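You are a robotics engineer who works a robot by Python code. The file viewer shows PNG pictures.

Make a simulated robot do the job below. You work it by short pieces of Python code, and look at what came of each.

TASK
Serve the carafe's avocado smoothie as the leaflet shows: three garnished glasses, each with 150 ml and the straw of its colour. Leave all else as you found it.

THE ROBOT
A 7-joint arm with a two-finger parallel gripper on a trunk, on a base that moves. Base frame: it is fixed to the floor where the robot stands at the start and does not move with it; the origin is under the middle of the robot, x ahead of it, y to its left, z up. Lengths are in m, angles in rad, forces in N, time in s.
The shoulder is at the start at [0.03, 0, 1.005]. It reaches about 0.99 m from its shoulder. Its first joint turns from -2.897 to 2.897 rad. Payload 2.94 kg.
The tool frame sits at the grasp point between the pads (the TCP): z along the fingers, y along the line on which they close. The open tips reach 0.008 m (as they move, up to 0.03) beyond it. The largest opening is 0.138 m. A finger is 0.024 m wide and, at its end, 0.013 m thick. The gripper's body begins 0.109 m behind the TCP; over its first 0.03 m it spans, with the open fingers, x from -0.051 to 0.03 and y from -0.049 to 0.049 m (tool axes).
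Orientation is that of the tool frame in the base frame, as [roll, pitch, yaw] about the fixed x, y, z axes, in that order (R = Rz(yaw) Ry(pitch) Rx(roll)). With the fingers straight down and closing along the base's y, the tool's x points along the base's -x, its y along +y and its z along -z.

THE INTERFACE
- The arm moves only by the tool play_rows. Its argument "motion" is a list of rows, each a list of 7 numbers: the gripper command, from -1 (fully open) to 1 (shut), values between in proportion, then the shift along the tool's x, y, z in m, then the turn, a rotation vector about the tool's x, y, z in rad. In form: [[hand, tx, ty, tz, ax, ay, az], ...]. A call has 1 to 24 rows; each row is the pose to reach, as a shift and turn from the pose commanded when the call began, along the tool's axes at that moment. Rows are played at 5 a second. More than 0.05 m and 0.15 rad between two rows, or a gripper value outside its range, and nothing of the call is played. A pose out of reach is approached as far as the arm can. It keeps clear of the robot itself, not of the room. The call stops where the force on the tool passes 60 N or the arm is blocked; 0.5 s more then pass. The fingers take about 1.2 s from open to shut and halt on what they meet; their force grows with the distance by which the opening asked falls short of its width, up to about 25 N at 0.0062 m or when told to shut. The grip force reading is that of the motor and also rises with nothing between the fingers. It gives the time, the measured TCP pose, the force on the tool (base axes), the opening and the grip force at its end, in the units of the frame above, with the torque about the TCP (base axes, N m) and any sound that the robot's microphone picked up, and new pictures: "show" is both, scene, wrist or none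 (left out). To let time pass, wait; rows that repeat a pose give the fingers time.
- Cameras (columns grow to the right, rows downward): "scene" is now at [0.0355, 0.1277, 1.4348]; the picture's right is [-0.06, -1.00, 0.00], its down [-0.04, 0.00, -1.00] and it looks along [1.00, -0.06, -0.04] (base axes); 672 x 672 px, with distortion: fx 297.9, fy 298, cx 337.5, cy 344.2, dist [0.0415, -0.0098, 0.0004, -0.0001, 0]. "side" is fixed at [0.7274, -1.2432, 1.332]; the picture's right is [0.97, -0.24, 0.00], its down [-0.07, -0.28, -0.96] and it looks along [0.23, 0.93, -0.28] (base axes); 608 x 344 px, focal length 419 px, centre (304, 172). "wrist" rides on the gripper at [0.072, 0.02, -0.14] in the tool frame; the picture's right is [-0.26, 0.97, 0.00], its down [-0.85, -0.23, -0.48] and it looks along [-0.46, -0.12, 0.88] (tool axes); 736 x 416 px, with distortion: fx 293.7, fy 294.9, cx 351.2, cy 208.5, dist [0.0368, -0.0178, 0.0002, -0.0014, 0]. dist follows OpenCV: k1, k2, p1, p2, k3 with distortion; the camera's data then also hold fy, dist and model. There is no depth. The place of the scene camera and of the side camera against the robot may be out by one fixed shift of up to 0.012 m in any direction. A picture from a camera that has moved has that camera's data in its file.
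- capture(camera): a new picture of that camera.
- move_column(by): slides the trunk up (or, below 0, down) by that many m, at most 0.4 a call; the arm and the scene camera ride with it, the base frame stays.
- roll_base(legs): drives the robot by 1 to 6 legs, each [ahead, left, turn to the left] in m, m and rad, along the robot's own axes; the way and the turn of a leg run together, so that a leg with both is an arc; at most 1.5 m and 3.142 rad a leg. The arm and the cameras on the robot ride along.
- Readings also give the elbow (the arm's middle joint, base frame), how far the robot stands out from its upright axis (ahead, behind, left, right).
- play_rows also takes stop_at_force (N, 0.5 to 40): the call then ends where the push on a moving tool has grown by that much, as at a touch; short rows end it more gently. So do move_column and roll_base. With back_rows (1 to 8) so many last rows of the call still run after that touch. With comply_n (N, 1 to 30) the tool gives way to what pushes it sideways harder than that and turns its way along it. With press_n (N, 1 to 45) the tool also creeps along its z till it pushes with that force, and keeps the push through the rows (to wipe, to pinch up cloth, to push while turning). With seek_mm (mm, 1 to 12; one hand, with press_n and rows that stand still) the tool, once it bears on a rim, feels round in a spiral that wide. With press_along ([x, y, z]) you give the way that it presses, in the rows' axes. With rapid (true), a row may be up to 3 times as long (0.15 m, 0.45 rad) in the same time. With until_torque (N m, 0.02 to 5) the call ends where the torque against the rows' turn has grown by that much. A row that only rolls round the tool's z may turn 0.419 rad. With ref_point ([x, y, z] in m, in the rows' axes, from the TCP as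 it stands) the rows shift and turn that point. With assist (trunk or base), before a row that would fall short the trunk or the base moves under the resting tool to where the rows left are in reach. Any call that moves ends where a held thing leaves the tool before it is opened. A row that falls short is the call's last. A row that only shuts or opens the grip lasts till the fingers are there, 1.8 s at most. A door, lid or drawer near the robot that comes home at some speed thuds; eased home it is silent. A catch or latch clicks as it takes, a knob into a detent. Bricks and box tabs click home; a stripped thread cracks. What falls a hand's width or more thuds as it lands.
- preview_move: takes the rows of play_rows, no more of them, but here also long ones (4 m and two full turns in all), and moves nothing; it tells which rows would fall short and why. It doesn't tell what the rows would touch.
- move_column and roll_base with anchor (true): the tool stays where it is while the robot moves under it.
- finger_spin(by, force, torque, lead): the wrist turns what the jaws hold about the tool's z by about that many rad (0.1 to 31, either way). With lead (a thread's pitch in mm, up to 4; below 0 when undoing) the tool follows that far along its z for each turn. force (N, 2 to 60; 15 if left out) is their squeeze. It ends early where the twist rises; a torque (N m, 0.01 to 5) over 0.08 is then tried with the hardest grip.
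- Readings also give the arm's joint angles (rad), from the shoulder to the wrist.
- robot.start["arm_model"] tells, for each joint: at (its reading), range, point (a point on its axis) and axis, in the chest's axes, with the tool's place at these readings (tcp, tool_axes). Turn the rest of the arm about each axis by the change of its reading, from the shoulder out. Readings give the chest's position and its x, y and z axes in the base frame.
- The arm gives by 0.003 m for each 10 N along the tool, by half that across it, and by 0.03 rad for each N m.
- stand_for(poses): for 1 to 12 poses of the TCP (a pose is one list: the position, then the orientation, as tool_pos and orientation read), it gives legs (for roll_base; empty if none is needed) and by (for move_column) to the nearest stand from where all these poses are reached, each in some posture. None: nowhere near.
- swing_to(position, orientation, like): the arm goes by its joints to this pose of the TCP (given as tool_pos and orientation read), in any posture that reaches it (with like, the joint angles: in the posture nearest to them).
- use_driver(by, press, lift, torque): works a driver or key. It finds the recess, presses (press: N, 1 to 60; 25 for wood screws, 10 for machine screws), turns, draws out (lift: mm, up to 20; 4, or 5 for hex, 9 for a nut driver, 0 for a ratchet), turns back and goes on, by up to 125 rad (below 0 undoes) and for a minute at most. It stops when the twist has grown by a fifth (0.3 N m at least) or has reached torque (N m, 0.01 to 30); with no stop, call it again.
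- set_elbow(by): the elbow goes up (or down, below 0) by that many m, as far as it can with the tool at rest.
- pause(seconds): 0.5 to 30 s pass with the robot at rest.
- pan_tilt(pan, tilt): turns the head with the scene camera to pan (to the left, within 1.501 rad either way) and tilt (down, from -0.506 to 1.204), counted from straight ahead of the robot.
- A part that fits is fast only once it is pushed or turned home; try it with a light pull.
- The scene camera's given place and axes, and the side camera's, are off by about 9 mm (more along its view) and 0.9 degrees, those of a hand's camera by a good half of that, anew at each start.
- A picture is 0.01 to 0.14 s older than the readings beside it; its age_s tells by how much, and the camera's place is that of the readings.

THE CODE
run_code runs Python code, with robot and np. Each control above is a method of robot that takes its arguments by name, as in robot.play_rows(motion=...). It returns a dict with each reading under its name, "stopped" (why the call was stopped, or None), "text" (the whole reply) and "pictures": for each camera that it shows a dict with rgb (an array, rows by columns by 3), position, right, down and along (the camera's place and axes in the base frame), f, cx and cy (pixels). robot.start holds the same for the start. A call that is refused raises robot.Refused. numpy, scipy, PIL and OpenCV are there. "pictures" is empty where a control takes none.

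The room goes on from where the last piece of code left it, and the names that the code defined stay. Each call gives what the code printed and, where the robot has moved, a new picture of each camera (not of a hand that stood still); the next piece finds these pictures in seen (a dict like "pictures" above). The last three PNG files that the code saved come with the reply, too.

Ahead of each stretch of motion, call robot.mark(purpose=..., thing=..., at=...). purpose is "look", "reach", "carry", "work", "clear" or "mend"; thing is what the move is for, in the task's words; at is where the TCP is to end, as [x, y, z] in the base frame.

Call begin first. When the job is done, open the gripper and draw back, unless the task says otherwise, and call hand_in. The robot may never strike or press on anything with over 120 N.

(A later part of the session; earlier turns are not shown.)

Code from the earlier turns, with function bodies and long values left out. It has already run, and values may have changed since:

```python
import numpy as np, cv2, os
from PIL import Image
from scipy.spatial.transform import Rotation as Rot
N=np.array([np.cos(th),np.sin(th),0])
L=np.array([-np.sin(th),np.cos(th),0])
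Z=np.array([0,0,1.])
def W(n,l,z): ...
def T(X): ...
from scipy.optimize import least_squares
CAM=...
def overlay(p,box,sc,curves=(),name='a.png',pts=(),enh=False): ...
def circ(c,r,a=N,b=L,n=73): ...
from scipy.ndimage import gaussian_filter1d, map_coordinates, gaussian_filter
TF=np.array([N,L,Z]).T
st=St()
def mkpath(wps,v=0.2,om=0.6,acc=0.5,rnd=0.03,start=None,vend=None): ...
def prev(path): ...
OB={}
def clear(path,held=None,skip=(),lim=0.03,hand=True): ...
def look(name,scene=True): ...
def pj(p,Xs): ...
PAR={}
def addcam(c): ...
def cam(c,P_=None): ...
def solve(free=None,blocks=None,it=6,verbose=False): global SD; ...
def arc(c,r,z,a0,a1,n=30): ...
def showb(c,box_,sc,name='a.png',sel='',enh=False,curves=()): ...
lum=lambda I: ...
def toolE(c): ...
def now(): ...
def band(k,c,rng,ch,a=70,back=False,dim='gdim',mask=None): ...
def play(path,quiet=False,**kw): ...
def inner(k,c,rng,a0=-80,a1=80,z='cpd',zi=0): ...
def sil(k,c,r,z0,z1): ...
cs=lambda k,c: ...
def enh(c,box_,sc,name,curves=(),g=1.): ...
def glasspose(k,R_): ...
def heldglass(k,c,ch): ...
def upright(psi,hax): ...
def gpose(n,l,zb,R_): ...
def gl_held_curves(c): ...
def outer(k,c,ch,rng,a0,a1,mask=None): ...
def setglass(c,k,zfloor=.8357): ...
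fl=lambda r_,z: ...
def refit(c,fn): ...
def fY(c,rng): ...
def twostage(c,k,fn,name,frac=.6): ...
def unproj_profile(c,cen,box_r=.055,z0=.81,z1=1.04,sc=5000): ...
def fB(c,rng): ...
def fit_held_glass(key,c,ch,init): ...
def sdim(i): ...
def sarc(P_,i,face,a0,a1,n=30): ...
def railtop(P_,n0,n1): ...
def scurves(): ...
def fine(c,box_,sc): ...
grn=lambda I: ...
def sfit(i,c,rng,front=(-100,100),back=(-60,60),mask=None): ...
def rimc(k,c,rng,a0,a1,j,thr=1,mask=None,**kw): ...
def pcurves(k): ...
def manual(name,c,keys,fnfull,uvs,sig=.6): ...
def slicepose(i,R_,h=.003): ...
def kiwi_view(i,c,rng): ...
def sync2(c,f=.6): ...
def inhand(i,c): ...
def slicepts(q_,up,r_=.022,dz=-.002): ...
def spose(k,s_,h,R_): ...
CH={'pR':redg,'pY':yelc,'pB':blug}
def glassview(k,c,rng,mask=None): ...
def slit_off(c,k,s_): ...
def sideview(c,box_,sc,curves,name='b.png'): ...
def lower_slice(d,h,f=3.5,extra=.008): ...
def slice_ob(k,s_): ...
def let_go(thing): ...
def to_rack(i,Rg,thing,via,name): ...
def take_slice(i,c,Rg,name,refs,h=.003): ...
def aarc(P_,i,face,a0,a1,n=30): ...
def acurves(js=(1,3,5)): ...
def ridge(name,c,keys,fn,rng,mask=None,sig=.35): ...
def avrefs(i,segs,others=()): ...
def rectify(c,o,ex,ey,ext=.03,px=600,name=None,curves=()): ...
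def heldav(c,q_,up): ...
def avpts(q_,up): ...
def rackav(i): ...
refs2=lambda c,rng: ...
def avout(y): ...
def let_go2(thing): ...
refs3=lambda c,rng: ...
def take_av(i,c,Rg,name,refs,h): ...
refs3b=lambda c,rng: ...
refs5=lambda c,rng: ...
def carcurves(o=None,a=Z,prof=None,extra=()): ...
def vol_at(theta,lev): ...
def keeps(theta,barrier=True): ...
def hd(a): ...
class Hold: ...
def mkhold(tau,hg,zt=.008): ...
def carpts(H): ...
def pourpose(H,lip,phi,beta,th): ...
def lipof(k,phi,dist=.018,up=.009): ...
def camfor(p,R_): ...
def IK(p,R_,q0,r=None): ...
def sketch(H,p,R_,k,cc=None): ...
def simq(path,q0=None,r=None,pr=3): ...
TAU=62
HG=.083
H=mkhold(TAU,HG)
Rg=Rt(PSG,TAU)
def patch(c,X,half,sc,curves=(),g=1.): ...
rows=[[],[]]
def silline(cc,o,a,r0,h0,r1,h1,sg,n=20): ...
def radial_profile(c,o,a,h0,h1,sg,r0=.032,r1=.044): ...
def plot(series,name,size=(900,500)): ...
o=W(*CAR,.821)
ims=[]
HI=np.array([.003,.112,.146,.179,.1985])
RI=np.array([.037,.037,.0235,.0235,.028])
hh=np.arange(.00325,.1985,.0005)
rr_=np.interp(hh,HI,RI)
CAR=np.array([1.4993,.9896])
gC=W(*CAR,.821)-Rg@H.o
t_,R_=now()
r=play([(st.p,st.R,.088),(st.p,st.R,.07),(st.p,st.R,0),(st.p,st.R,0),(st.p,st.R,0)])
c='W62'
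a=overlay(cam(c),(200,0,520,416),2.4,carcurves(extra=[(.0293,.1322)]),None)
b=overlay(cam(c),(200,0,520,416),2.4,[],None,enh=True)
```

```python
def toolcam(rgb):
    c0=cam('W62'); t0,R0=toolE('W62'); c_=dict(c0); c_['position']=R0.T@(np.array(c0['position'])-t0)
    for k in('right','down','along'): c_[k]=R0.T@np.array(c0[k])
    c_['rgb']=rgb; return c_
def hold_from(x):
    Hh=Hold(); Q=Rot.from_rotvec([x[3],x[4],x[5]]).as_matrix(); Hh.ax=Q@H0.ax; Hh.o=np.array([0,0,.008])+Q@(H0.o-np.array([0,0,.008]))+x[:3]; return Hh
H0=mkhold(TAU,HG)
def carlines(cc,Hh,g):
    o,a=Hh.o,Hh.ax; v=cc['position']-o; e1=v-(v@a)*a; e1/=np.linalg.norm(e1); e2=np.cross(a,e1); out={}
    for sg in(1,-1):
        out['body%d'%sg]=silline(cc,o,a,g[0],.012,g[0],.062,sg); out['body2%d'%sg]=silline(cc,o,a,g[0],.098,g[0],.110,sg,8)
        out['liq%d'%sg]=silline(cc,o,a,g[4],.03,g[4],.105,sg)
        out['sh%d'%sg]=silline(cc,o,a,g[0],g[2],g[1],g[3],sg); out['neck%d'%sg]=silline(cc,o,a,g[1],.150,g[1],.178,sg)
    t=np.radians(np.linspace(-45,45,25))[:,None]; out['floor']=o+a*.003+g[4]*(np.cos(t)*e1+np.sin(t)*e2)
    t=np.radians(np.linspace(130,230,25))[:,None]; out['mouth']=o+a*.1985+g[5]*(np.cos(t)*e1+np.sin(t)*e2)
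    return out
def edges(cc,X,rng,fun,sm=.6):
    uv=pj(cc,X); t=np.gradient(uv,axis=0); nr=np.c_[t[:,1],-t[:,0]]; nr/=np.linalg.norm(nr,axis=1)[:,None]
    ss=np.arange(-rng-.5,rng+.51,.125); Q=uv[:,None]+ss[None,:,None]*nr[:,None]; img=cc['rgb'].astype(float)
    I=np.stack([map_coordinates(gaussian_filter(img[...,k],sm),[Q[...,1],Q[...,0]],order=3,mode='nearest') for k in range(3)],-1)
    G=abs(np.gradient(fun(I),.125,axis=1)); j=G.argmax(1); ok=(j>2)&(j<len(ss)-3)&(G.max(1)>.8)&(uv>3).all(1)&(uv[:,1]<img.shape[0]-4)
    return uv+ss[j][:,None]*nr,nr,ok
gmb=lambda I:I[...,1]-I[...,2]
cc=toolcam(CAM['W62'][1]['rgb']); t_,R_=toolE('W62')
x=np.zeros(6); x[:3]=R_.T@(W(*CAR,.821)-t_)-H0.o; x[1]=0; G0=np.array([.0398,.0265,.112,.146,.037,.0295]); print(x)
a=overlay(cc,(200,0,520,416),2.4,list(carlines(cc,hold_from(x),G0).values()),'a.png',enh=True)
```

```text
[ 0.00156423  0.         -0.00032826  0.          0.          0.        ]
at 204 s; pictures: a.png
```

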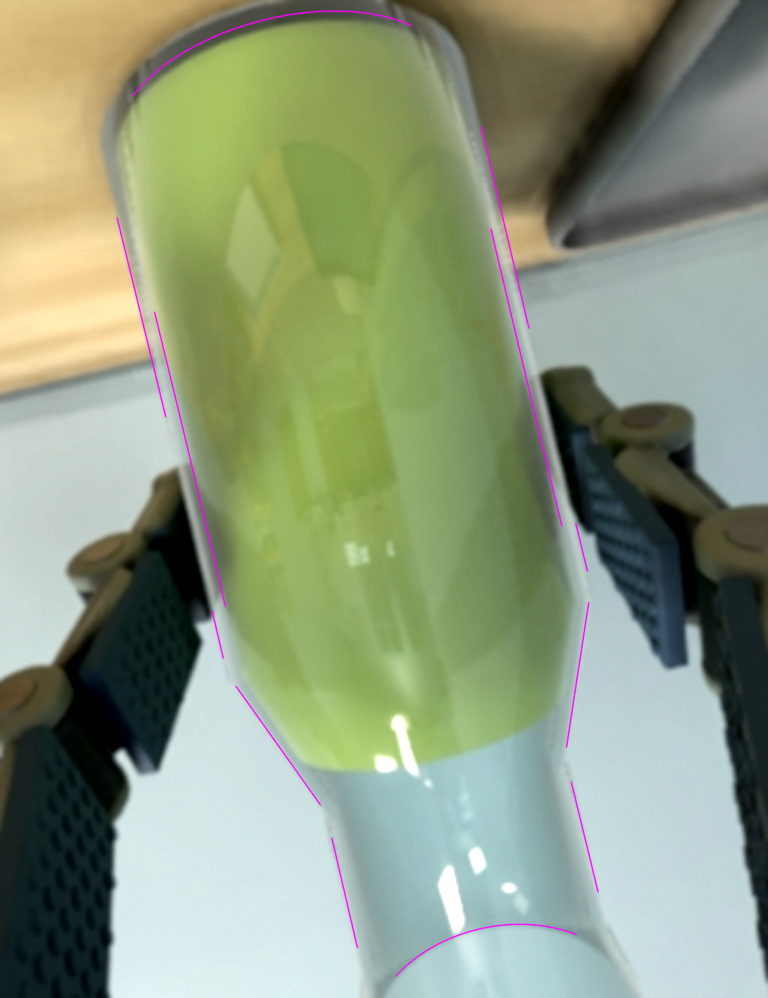

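```python
def fit_hold(cc,x0,g,use,prior=(.002,.001,.002,.01,.01,.01),rngs=(4,2),freeg=None):
    x=x0.copy(); g=g.copy()
    for rng in rngs:
        Ls=carlines(cc,hold_from(x),g); obs={k:edges(cc,Ls[k],rng,gmb if k.startswith(('liq','floor')) else lum) for k in use}
        def f(v):
            gg=g.copy()
            if freeg: gg[freeg]=v[6:]
            Ls=carlines(cc,hold_from(v[:6]),gg); res=[(v[:6]-x0)/np.array(prior)*.5]
            if freeg: res.append((v[6:]-g[freeg])/.001*.3)
            for k,(e,nr,ok) in obs.items(): res.append(((pj(cc,Ls[k])-e)*nr).sum(1)[ok]*.5)
            return np.concatenate(res)
        s_=least_squares(f,np.r_[x,g[freeg]] if freeg else x,loss='soft_l1',f_scale=.4,x_scale=1e-3); x=s_.x[:6]
        if freeg: g[freeg]=s_.x[6:]
    Ls=carlines(cc,hold_from(x),g); print({k:(int(ok.sum()),round(float(np.median(((pj(cc,Ls[k])-e)*nr).sum(1)[ok])),2)) for k,(e,nr,ok) in obs.items() if ok.any()})
    return x,g
use=['body1','body-1','liq1','liq-1','sh1','sh-1','neck1','neck-1','floor','mouth']
x62,g62=fit_hold(cc,x,G0,use,freeg=[1,4]); print(x62.round(4),g62.round(4))
Hh=hold_from(x62); print('bottom',T(t_+R_@Hh.o),'axis',((R_@Hh.ax)@TF).round(4))
a=overlay(cc,(200,0,520,416),2.4,list(carlines(cc,Hh,g62).values()),'a.png',enh=True)
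```

```text
{'body1': (17, 0.13), 'body-1': (18, 0.03), 'liq1': (18, -0.07), 'liq-1': (18, -0.1), 'sh1': (20, -0.26), 'sh-1': (20, -0.24), 'neck1': (20, -0.03), 'neck-1': (17, 0.31), 'floor': (25, 0.03), 'mouth': (24, 0.08)}
[ 0.0006 -0.0003  0.0003 -0.0001 -0.009   0.0001] [0.0398 0.0261 0.112  0.146  0.0368 0.0295]
bottom [1.5009 0.991  0.8215] axis [-5.7e-03 -6.0e-04  1.0e+00]
at 204 s; pictures: a.png
```

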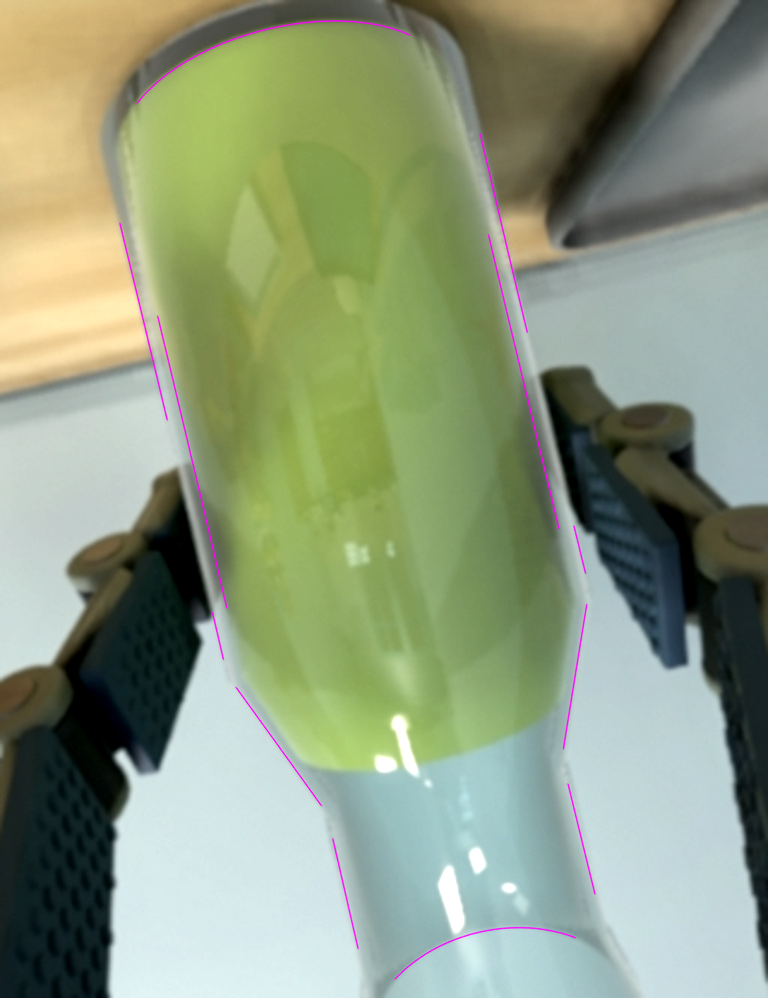

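```python
H=hold_from(x62); C=carpts(H); HOME=(st.p.copy(),st.R.copy(),toolE('W62'))
OBcar={k:OB.pop(k) for k in('car','carN')}
PHI=57; BETA=38
def tilted(psi,phi,th): return Rot.from_rotvec(np.cross(Z,hd(phi))*np.radians(th)).as_matrix()@upright(psi,H.ax)
def tiltof(R_): a=R_@H.ax; a_=a@TF; return round(float(np.degrees(np.arccos(a[2]))),2),round(float(np.degrees(np.arctan2(a_[1],a_[0]))),1)
lipB=lipof('pB',PHI,.018,.010)
pA=pourpose(H,lipB+Z*.055-hd(PHI)*.02,PHI,BETA,40); pB_=pourpose(H,lipB+Z*.012-hd(PHI)*.002,PHI,BETA,52)
path=mkpath([(st.p+Z*.05,st.R,0),(W(1.485,.96,1.07),tilted(3,3,10),0),(W(1.47,.80,1.115),tilted(-8,-5,27),0),(W(1.455,.60,1.08),tilted(2,30,34),0),(*pA,0),(*pB_,0)],v=.16,om=.45,acc=.25,rnd=.04)
clear([(p,R_,.079) for p,R_,_ in path],C,lim=.05); prev(path); qs=simq(path,pr=2); print([tiltof(R_)[0] for _,R_,_ in path])
```

```text
clear: {'table': (np.float64(8.5), 0.0, [0.09, -0.0, 0.014]), 'kB': (np.float64(14.9), 25.0, [-0.108, 0.021, -0.03]), 'gBp': (np.float64(16.2), 25.0, [-0.095, 0.016, -0.022]), 'kY': (np.float64(17.6), 13.0, [0.055, 0.012, 0.078]), 'aB': (np.float64(17.7), 25.0, [-0.111, 0.014, -0.025]), 'leaflet': (np.float64(21.2), 22.0, [0.075, 0.02, -0.152]), 'aR': (np.float64(24.7), 9.0, [0.058, -0.024, 0.072]), 'kR': (np.float64(25.5), 8.3, [0.069, -0.037, 0.053]), 'gYp': (np.float64(34.9), 13.7, [0.055, 0.012, 0.078]), 'gRp': (np.float64(35.7), 7.7, [0.063, -0.033, 0.063]), 'aY': (np.float64(37.3), 13.0, [0.054, -0.0, 0.08])} rows 26
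preview: every row is in reach
0 [-0.15  0.98 -0.05  1.83 -0.01 -0.74  0.05] 0.491
2 [-0.15  0.84 -0.05  1.87 -0.01 -0.63  0.05] 0.479
4 [-0.14  0.67 -0.05  1.87  0.   -0.36  0.04] 0.479
6 [-0.09  0.55 -0.05  1.82  0.   -0.09  0.04] 0.493
8 [ 0.03  0.52 -0.02  1.73  0.01  0.14  0.  ] 0.515
10 [ 0.12  0.53 -0.02  1.61  0.01  0.37 -0.03] 0.545
12 [ 0.23  0.56 -0.01  1.54  0.05  0.45 -0.2 ] 0.56
14 [ 0.34  0.6   0.01  1.49  0.09  0.45 -0.44] 0.571
16 [ 0.45  0.67  0.03  1.42  0.13  0.47 -0.65] 0.586
18 [ 0.55  0.76  0.06  1.36  0.2   0.45 -0.93] 0.599
20 [ 0.65  0.88  0.12  1.28  0.31  0.42 -1.28] 0.613
22 [ 0.69  0.99  0.13  1.19  0.29  0.41 -1.45] 0.629
24 [ 0.6   1.01  0.06  1.19  0.06  0.37 -1.24] 0.63
25 [ 0.58  1.01  0.04  1.19  0.01  0.37 -1.19] 0.63
[0.5, 0.36, 0.83, 3.39, 6.27, 9.19, 12.29, 15.52, 18.76, 21.99, 25.04, 26.98, 27.86, 28.75, 29.83, 31.09, 32.5, 33.88, 35.08, 36.29, 37.64, 39.31, 42.46, 47.05, 50.46, 52.0]
at 204 s; pictures: scene, wrist, side
```

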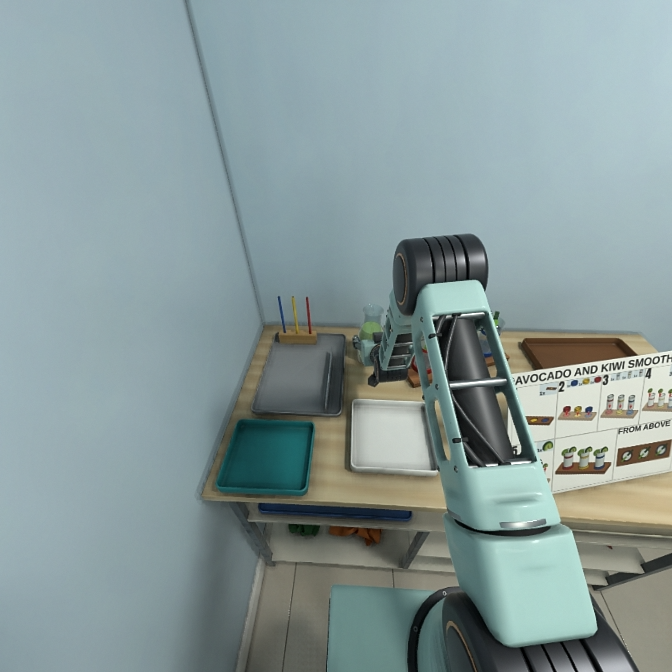

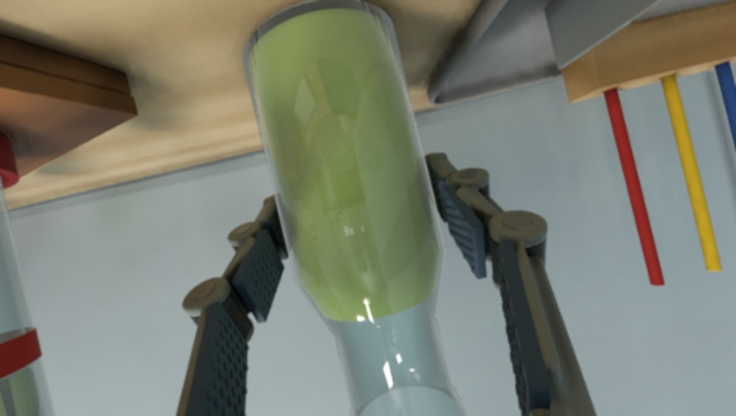

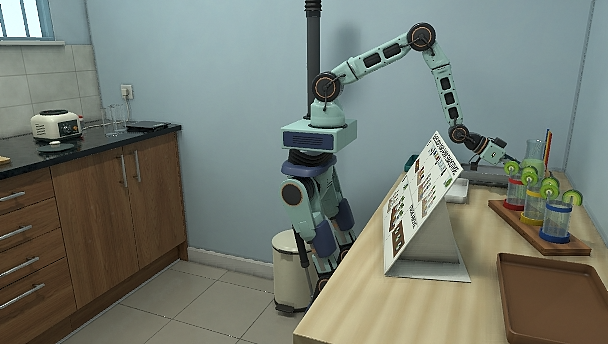

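```python
PH={'pB':65,'pY':56,'pR':56}; PHI=PH['pB']
lipB=lipof('pB',PHI,.018,.010)
pA=pourpose(H,lipB+Z*.075-hd(PHI)*.012,PHI,BETA,42); pB_=pourpose(H,lipB+Z*.022-hd(PHI)*.002,PHI,BETA,50)
path=mkpath([(st.p+Z*.06,st.R,0),(W(1.485,.97,1.085),tilted(3,3,10),0),(W(1.47,.80,1.135),tilted(-8,-5,26),0),(W(1.465,.60,1.11),tilted(5,35,34),0),(*pA,0),(*pB_,0)],v=.19,om=.5,acc=.3,rnd=.04)
clear([(p,R_,.079) for p,R_,_ in path],C,lim=.05); prev(path); qs=simq(path,pr=2); print([tiltof(R_)[0] for _,R_,_ in path])
```

```text
clear: {'table': (np.float64(9.6), 0.0, [0.09, -0.0, 0.014]), 'kB': (np.float64(19.9), 22.0, [-0.109, 0.018, -0.027]), 'aB': (np.float64(22.0), 22.0, [-0.111, 0.014, -0.025]), 'gBp': (np.float64(23.4), 22.0, [-0.085, 0.015, -0.017]), 'leaflet': (np.float64(40.0), 20.0, [0.075, 0.02, -0.152]), 'kY': (np.float64(41.0), 12.0, [0.056, 0.018, 0.076]), 'kR': (np.float64(43.2), 7.7, [0.069, -0.037, 0.053]), 'aR': (np.float64(43.3), 8.0, [0.058, -0.024, 0.072])} rows 23
preview: every row is in reach
0 [-0.15  0.98 -0.05  1.83 -0.01 -0.74  0.05] 0.491
2 [-0.15  0.82 -0.05  1.88 -0.01 -0.62  0.05] 0.477
4 [-0.15  0.62 -0.06  1.86  0.04 -0.29  0.01] 0.481
6 [-0.1   0.51 -0.07  1.79  0.07  0.01 -0.02] 0.5
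8 [ 0.02  0.49 -0.07  1.68  0.07  0.26 -0.06] 0.527
10 [ 0.13  0.51 -0.07  1.55  0.08  0.46 -0.15] 0.558
12 [ 0.28  0.57 -0.04  1.48  0.16  0.49 -0.45] 0.573
14 [ 0.41  0.64 -0.02  1.38  0.21  0.53 -0.74] 0.595
16 [ 0.53  0.75  0.02  1.28  0.3   0.54 -1.07] 0.614
18 [ 0.63  0.91  0.06  1.15  0.4   0.56 -1.44] 0.636
20 [ 0.66  1.04  0.07  1.03  0.39  0.56 -1.63] 0.655
22 [ 0.62  1.07  0.04  1.05  0.28  0.48 -1.57] 0.652
[0.51, 0.43, 0.75, 3.74, 7.06, 10.41, 13.79, 17.17, 20.56, 23.84, 26.03, 27.12, 28.4, 30.02, 31.91, 33.87, 35.56, 37.28, 39.12, 41.27, 44.93, 48.41, 50.0]
at 204 s; pictures: scene, wrist, side
```

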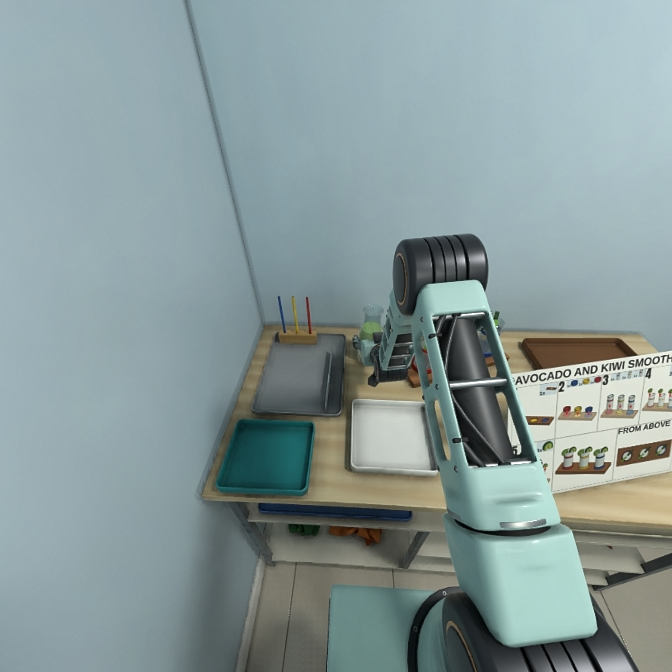

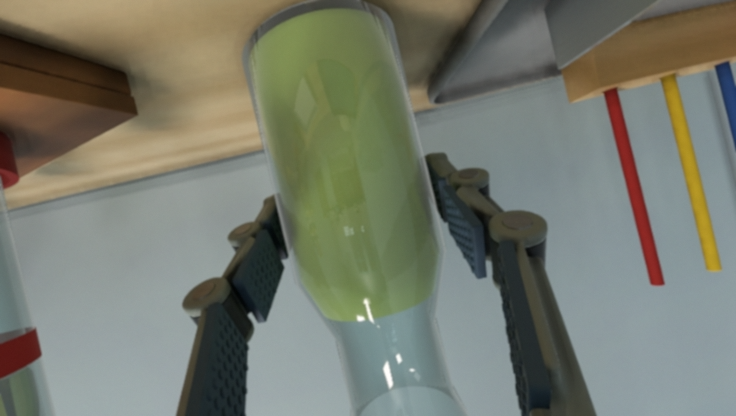

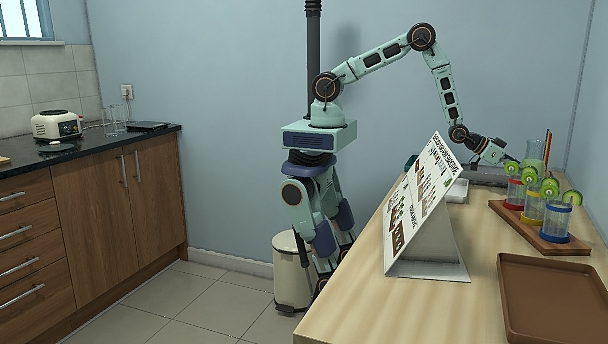

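```python
path=mkpath([(st.p+Z*.06,st.R,0),(W(1.485,.97,1.085),tilted(3,3,10),0),(W(1.47,.80,1.135),tilted(-8,-5,26),0),(W(1.465,.60,1.11),tilted(5,35,34),0),(*pA,0),(*pB_,0)],v=.19,om=.5,acc=.22,rnd=.04); print(len(path))
robot.mark(purpose='carry',thing='carafe',at=list(pB_[0]))
r=play(path)
w_,s_=look('63'); c='W63'; addcam(c)
cc=toolcam(w_['rgb']); t_,R_=toolE(c); print(tiltof(R_))
a=overlay(cc,(200,0,620,416),2.4,list(carlines(cc,H,g62).values()),None,enh=True)
b=overlay(cam(c),(200,0,620,416),2.4,pcurves('pB'),None)
Image.fromarray(np.hstack([a,b])).save('a.png')
sideview(c,(490,135,590,260),5,pcurves('pB')+carcurves(t_+R_@H.o,R_@H.ax))
```

```text
24
t 210.1 | tcp [1.473  0.5021 0.9552] | F [0.3, 0.8, -7.1] | M [0.09, 0.0, 0.01] | w 0.0792 24.6 | q [0.754, 1.087, 0.319, 1.054, -0.162, 0.475, -1.3] | elbow [1.0409 0.6877 1.3322] []
camtool-cmd mm [0.  0.4 0.5] [ 0.08 -0.02 -0.05]
(49.92, 64.9)
at 210 s; pictures: scene, wrist, side, b.png
```

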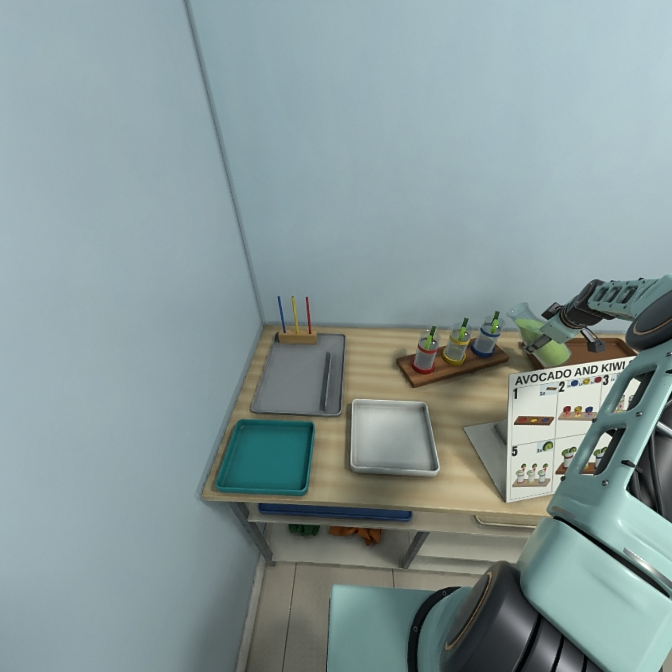

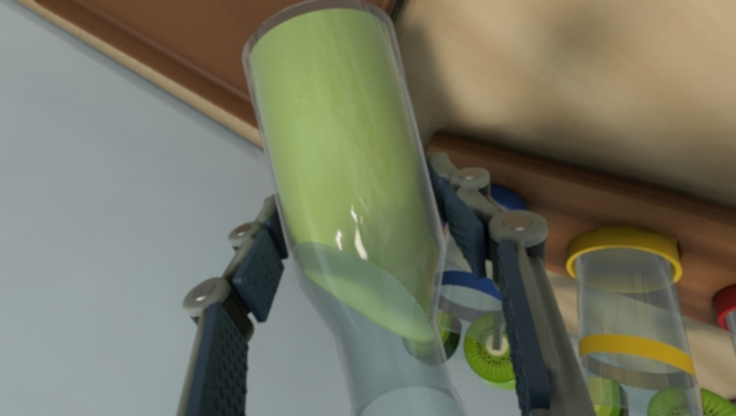

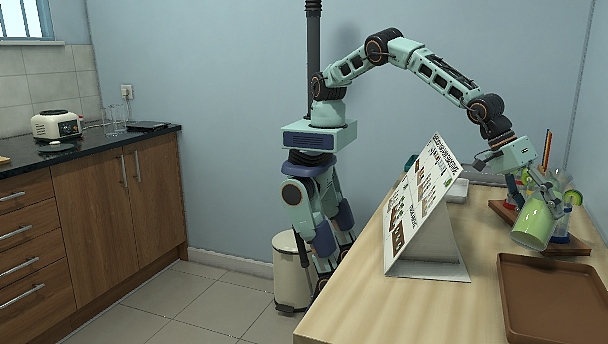

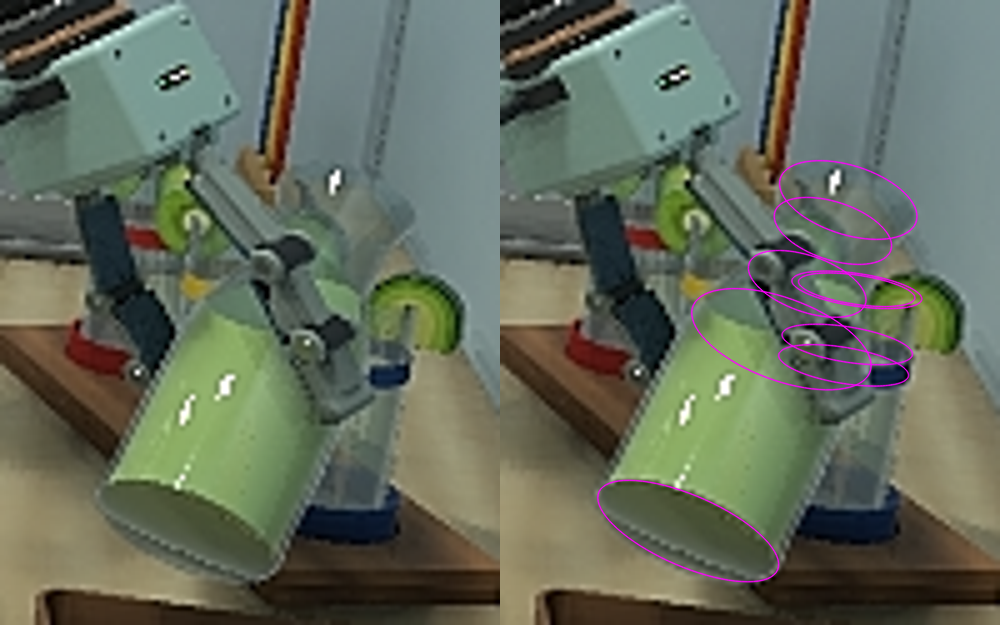

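```python
x63,_=fit_hold(cc,x62,g62,['body1','body-1','liq1','liq-1','sh1','neck1','floor','mouth']); print((x63-x62).round(4))
def surf(o,a,lev):
    """curve where the horizontal plane z=lev meets the carafe's inner wall"""
    th=np.arccos(a[2]); p=np.r_[a[:2],0]; p/=np.linalg.norm(p); x=p*np.cos(th)-Z*np.sin(th); y=np.cross(a,x)
    x0=(o[2]+hh*np.cos(th)-lev)/np.sin(th); ok=abs(x0)<rr_; yy=np.sqrt(np.maximum(rr_**2-x0**2,0))
    A=o+hh[ok,None]*a+x0[ok,None]*x; return np.r_[A+yy[ok,None]*y,(A-yy[ok,None]*y)[::-1]]
from scipy.optimize import brentq
def lev_for(o,a,V): th=np.degrees(np.arccos(a[2])); return o[2]+brentq(lambda l_:vol_at(th,l_)[0]-V,-.05,.2)
for rng in(4,2):
    band('pY',c,rng,CH['pY'],a=65,dim='pdim',mask=lambda uv:uv[:,0]>585); band('pB',c,rng,CH['pB'],a=65,dim='pdim',mask=lambda uv:(uv[:,0]>447)&(uv[:,0]<496)); solve(['E_'+c])
print(PAR['E_'+c]*1000); t_,R_=toolE(c); o=t_+R_@H.o; a=R_@H.ax; print(tiltof(R_),(t_-st.p)@TF*1000)
showb(c,(260,190,736,416),4,'a.png',curves=pcurves('pB')+pcurves('pY')+[surf(o,a,lev_for(o,a,538))])
addcam('S63'); A=overlay(cam('S63'),(465,290,575,375),8,[],None); B=overlay(cam('S63'),(465,290,575,375),8,pcurves('pB')+carcurves(o,a),None); Image.fromarray(np.hstack([A,B])).save('b.png')
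```

```text
{'body1': (15, -0.06), 'body-1': (20, -0.18), 'liq1': (19, 0.63), 'liq-1': (18, 0.01), 'sh1': (20, -0.52), 'neck1': (20, 0.13), 'floor': (25, 0.01), 'mouth': (25, 0.03)}
[ 0.      0.0001 -0.0003  0.      0.0011 -0.0001]
[-0.0993879   0.21087205 -0.28564304 -0.13172609 -0.20618136 -0.81190063]
(49.95, 65.0) [-0.07061077  0.35994095  0.86738564]
at 210 s; pictures: a.png, b.png
```

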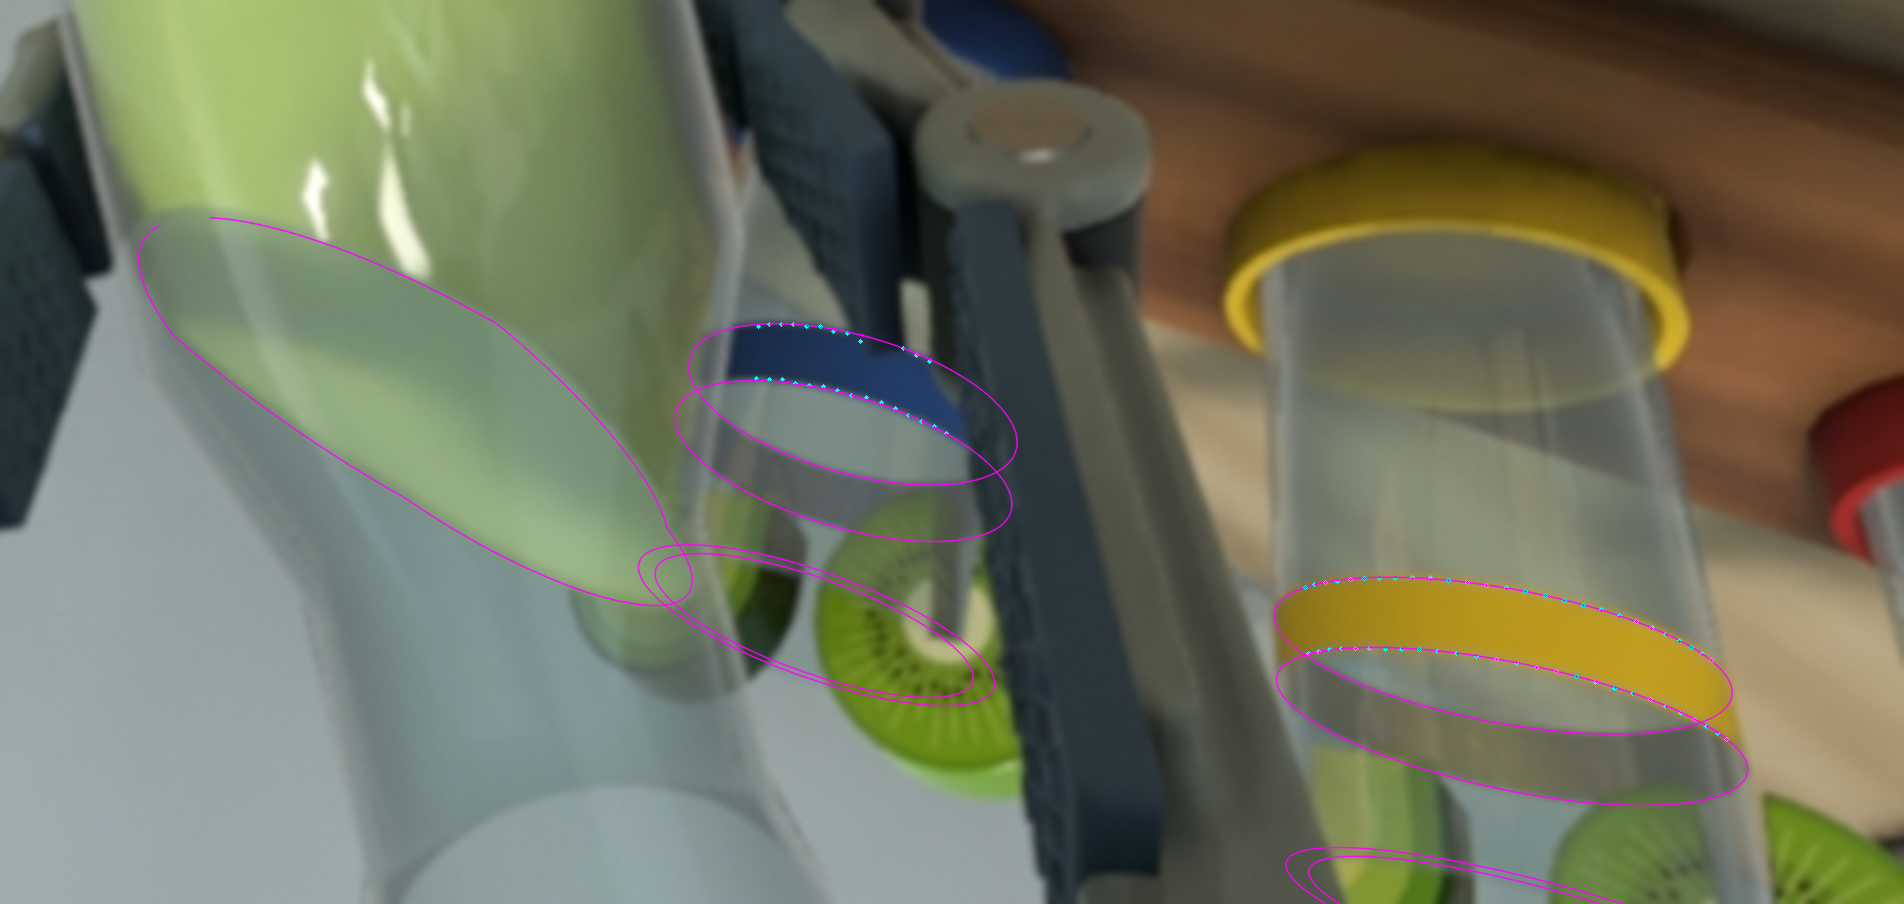

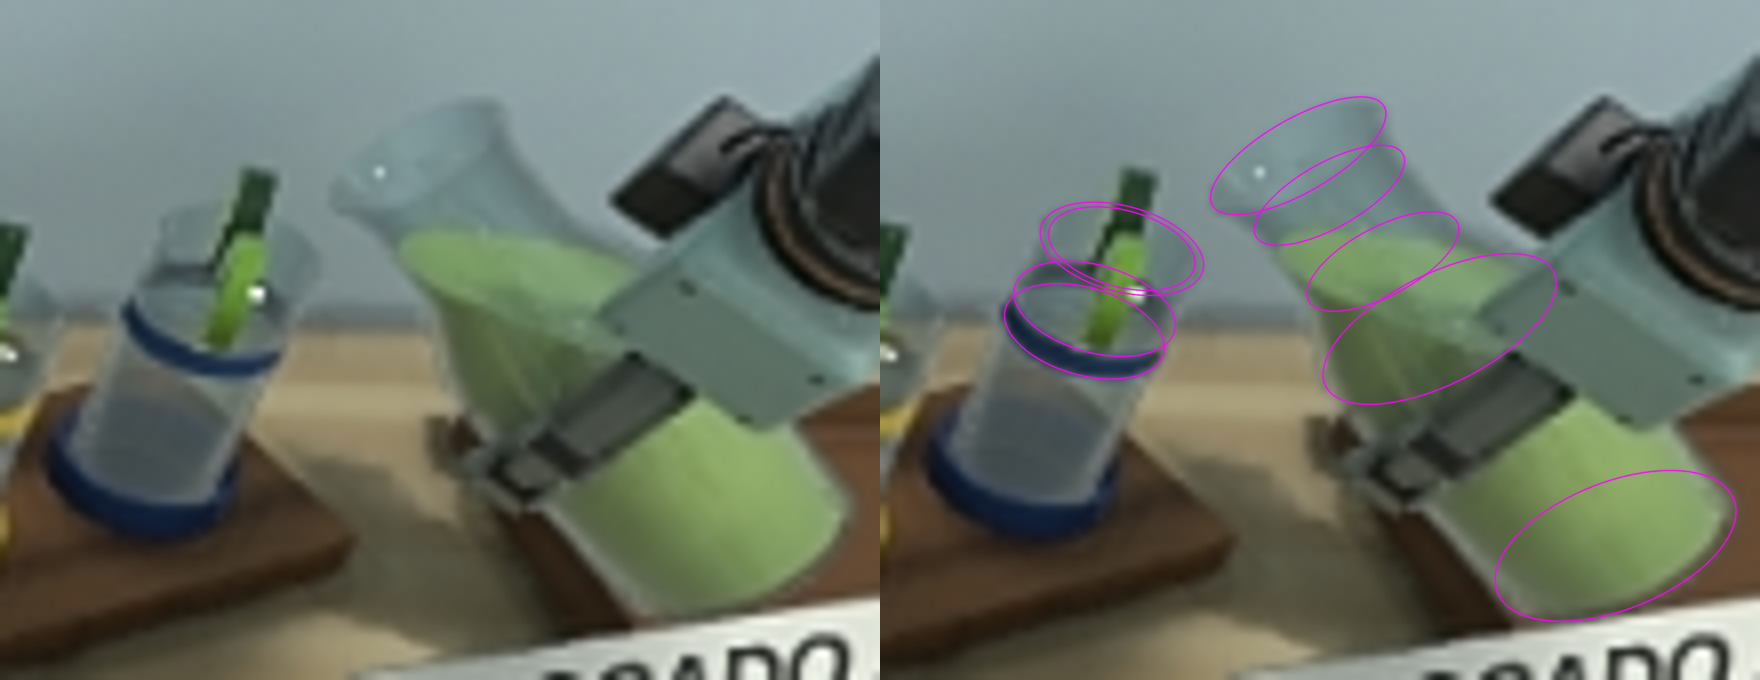

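```python
FR=[]
def rec(tag,cams=('wrist','scene')):
    d={'tag':tag}
    for k in cams:
        r_=robot.capture(camera=k); d[k]=r_['pictures'][k]; d['t']=r_.get('clock'); d['F']=r_.get('contact_force')
    FR.append(d); return d
def tiltrows(k,ths,lips=None,dist=.017,up=.010):
    return [(*pourpose(H,lipof(k,PH[k],dist,up) if lips is None else lips[i],PH[k],BETA,th),0) for i,th in enumerate(ths)]
r=robot.pause(seconds=2); print(r['text'][-400:]); WT=[('full',r['contact_force'],r.get('mean force'))]
l0=lipB+Z*.022-hd(PHI)*.002; l1=lipof('pB',PHI,.017,.010)
ths=[51,53,55.2,57.2,59,60.4,61.4,62.2,62.9,63.6,64.2,64.8,65.3,65.7,66]; al=[.08,.28,.52,.74,.9,.98]+[1]*9
path=tiltrows('pB',ths,[l0+(l1-l0)*a_ for a_ in al]); clear([(p,R_,.079) for p,R_,_ in path],C,lim=.05)
robot.mark(purpose='work',thing='avocado smoothie into the blue glass',at=list(path[-1][0]))
r=play(path)
for i in range(8): rec('b1')
print([(d['t'],d['F']) for d in FR])
Image.fromarray(np.vstack([np.hstack([overlay(FR[i]['scene'],(470,295,540,365),6,[],None) for i in(0,2,4,7)]),np.hstack([overlay(FR[i]['wrist'],(390,246,560,416),420/170,[],None) for i in(0,2,4,7)])])).save('a.png')
```

```text
force: 24.2
joint angles: [0.754, 1.089, 0.319, 1.052, -0.162, 0.476, -1.3]
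elbow: [1.246, -0.062, 1.3322]
trunk travel left (down, up): [-0.412, 0.041]
robot x, y, heading: [1.1498, 0.2828, -0.629]
stands out: [0.759, 0.283, 0.283, 0.457]
chest position: [1.1494, 0.2793, 1.1921]
chest axes: [[0.809, -0.5877, -0.0008], [0.5877, 0.809, 0.0005], [0.0004, -0.0009, 1.0]]
head pan, tilt: [0.049, 0.749]
clear: {'gBp': (np.float64(6.9), 6.0, [-0.101, 0.016, -0.024]), 'kB': (np.float64(12.4), 14.0, [-0.108, 0.021, -0.03]), 'aB': (np.float64(12.7), 14.0, [-0.111, 0.014, -0.025]), 'leaflet': (np.float64(43.7), 0.0, [0.075, 0.02, -0.152]), 'table': (np.float64(44.1), 0.0, [0.058, 0.024, 0.072])} rows 15
t 215.4 | tcp [1.4705 0.4993 0.9642] | F [-0.3, -0.9, -6.7] | M [0.04, -0.04, 0.02] | w 0.0792 24.8 | q [0.508, 1.038, 0.009, 1.087, -0.304, 0.45, -1.094] | elbow [1.0761 0.7478 1.3472] []
[(None, None), (None, None), (None, None), (None, None), (None, None), (None, None), (None, None), (None, None)]
at 216 s; pictures: scene, wrist, side, a.png
```

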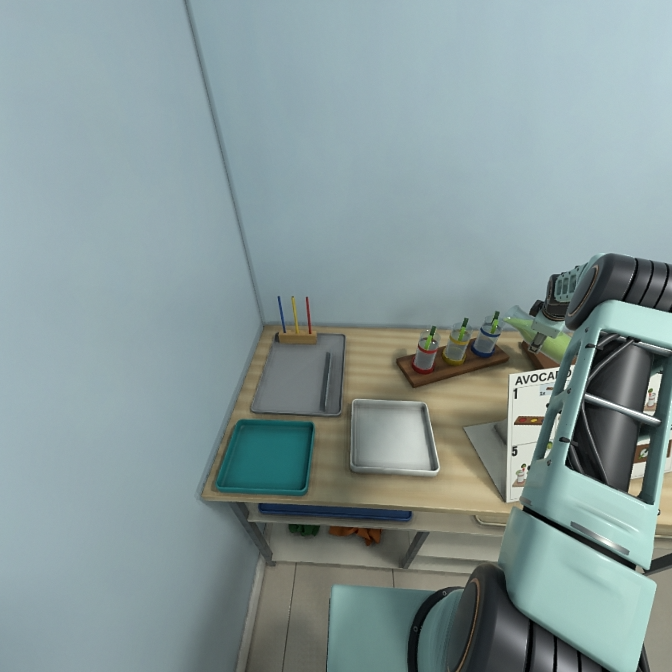

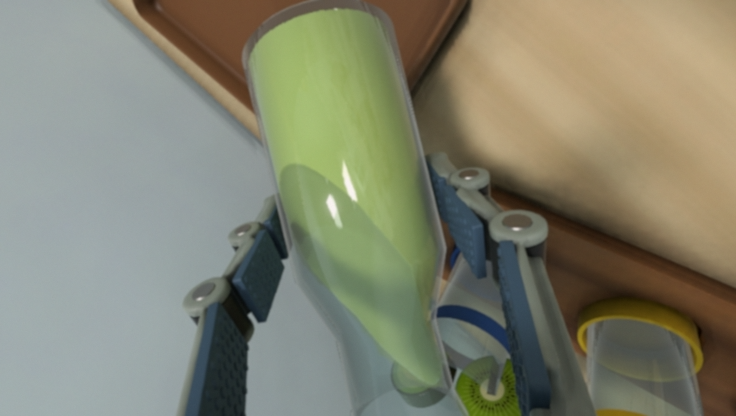

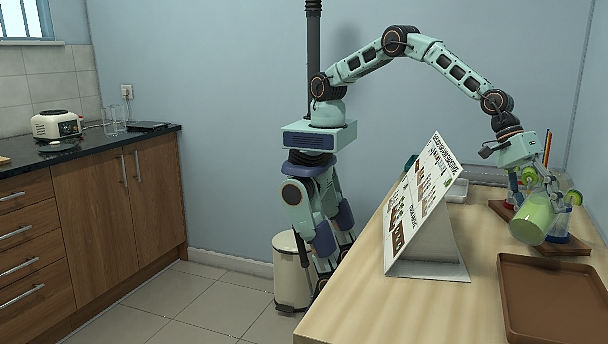

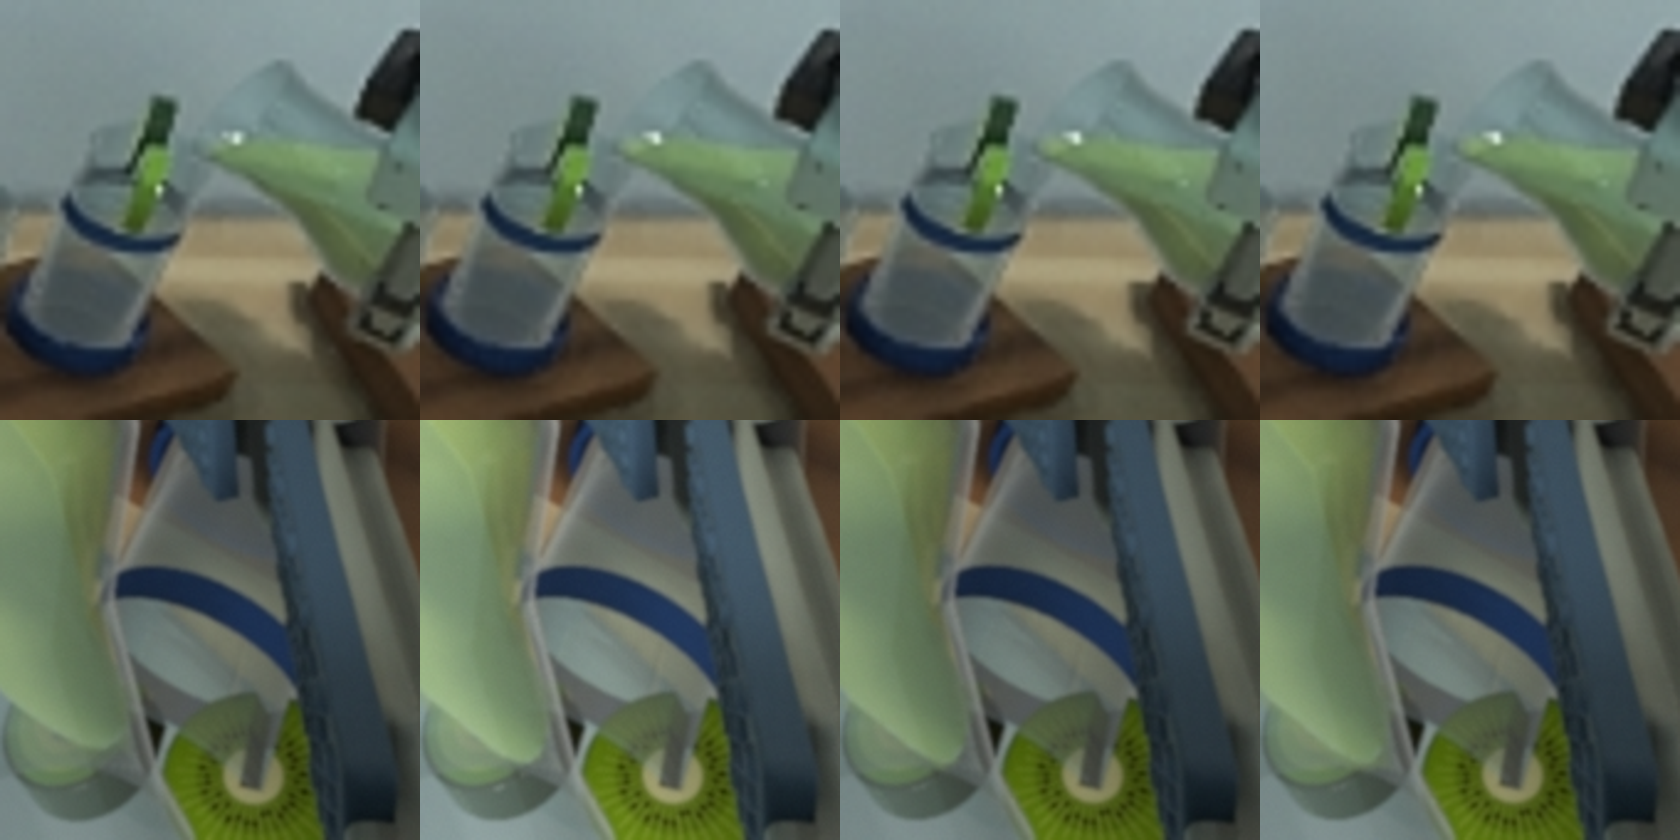

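```python
print(WT, robot.capture(camera='wrist').keys())
w_,s_=look('64'); c='W64'; addcam(c); addcam('S64')
t_,R_=toolE(c); o=t_+R_@H.o; a=R_@H.ax; print(tiltof(R_))
def lipz(o,a,r_=.028):
    th=np.arccos(a[2]); return o[2]+.1985*np.cos(th)-r_*np.sin(th)
lv=lev_for(o,a,538); print('head mm',(lv-lipz(o,a))*1000)
A=overlay(cam(c),(260,140,520,416),3.5,[surf(o,a,lv)]+pcurves('pB')+carcurves(o,a)[-1:],None,enh=True); B=overlay(cam(c),(260,140,520,416),3.5,[],None,enh=True); Image.fromarray(np.hstack([B,A])).save('a.png')
A=overlay(cam('S64'),(475,295,545,365),12,[],None); B=overlay(cam('S64'),(475,295,545,365),12,pcurves('pB')+carcurves(o,a)[-1:]+[surf(o,a,lv)],None); Image.fromarray(np.hstack([A,B])).save('b.png')
```

```text
[('full', [0.4, 0.2, -7.6], [-0.08, 0.03, -6.79])] dict_keys(['stopped', 'text', 'taken', 'pictures'])
camtool-cmd mm [ 2.3  1.4 -0.8] [ 0.12  0.16 -0.15]
(65.96, 64.8)
head mm 4.723161680516563
at 216 s; pictures: a.png, b.png
```

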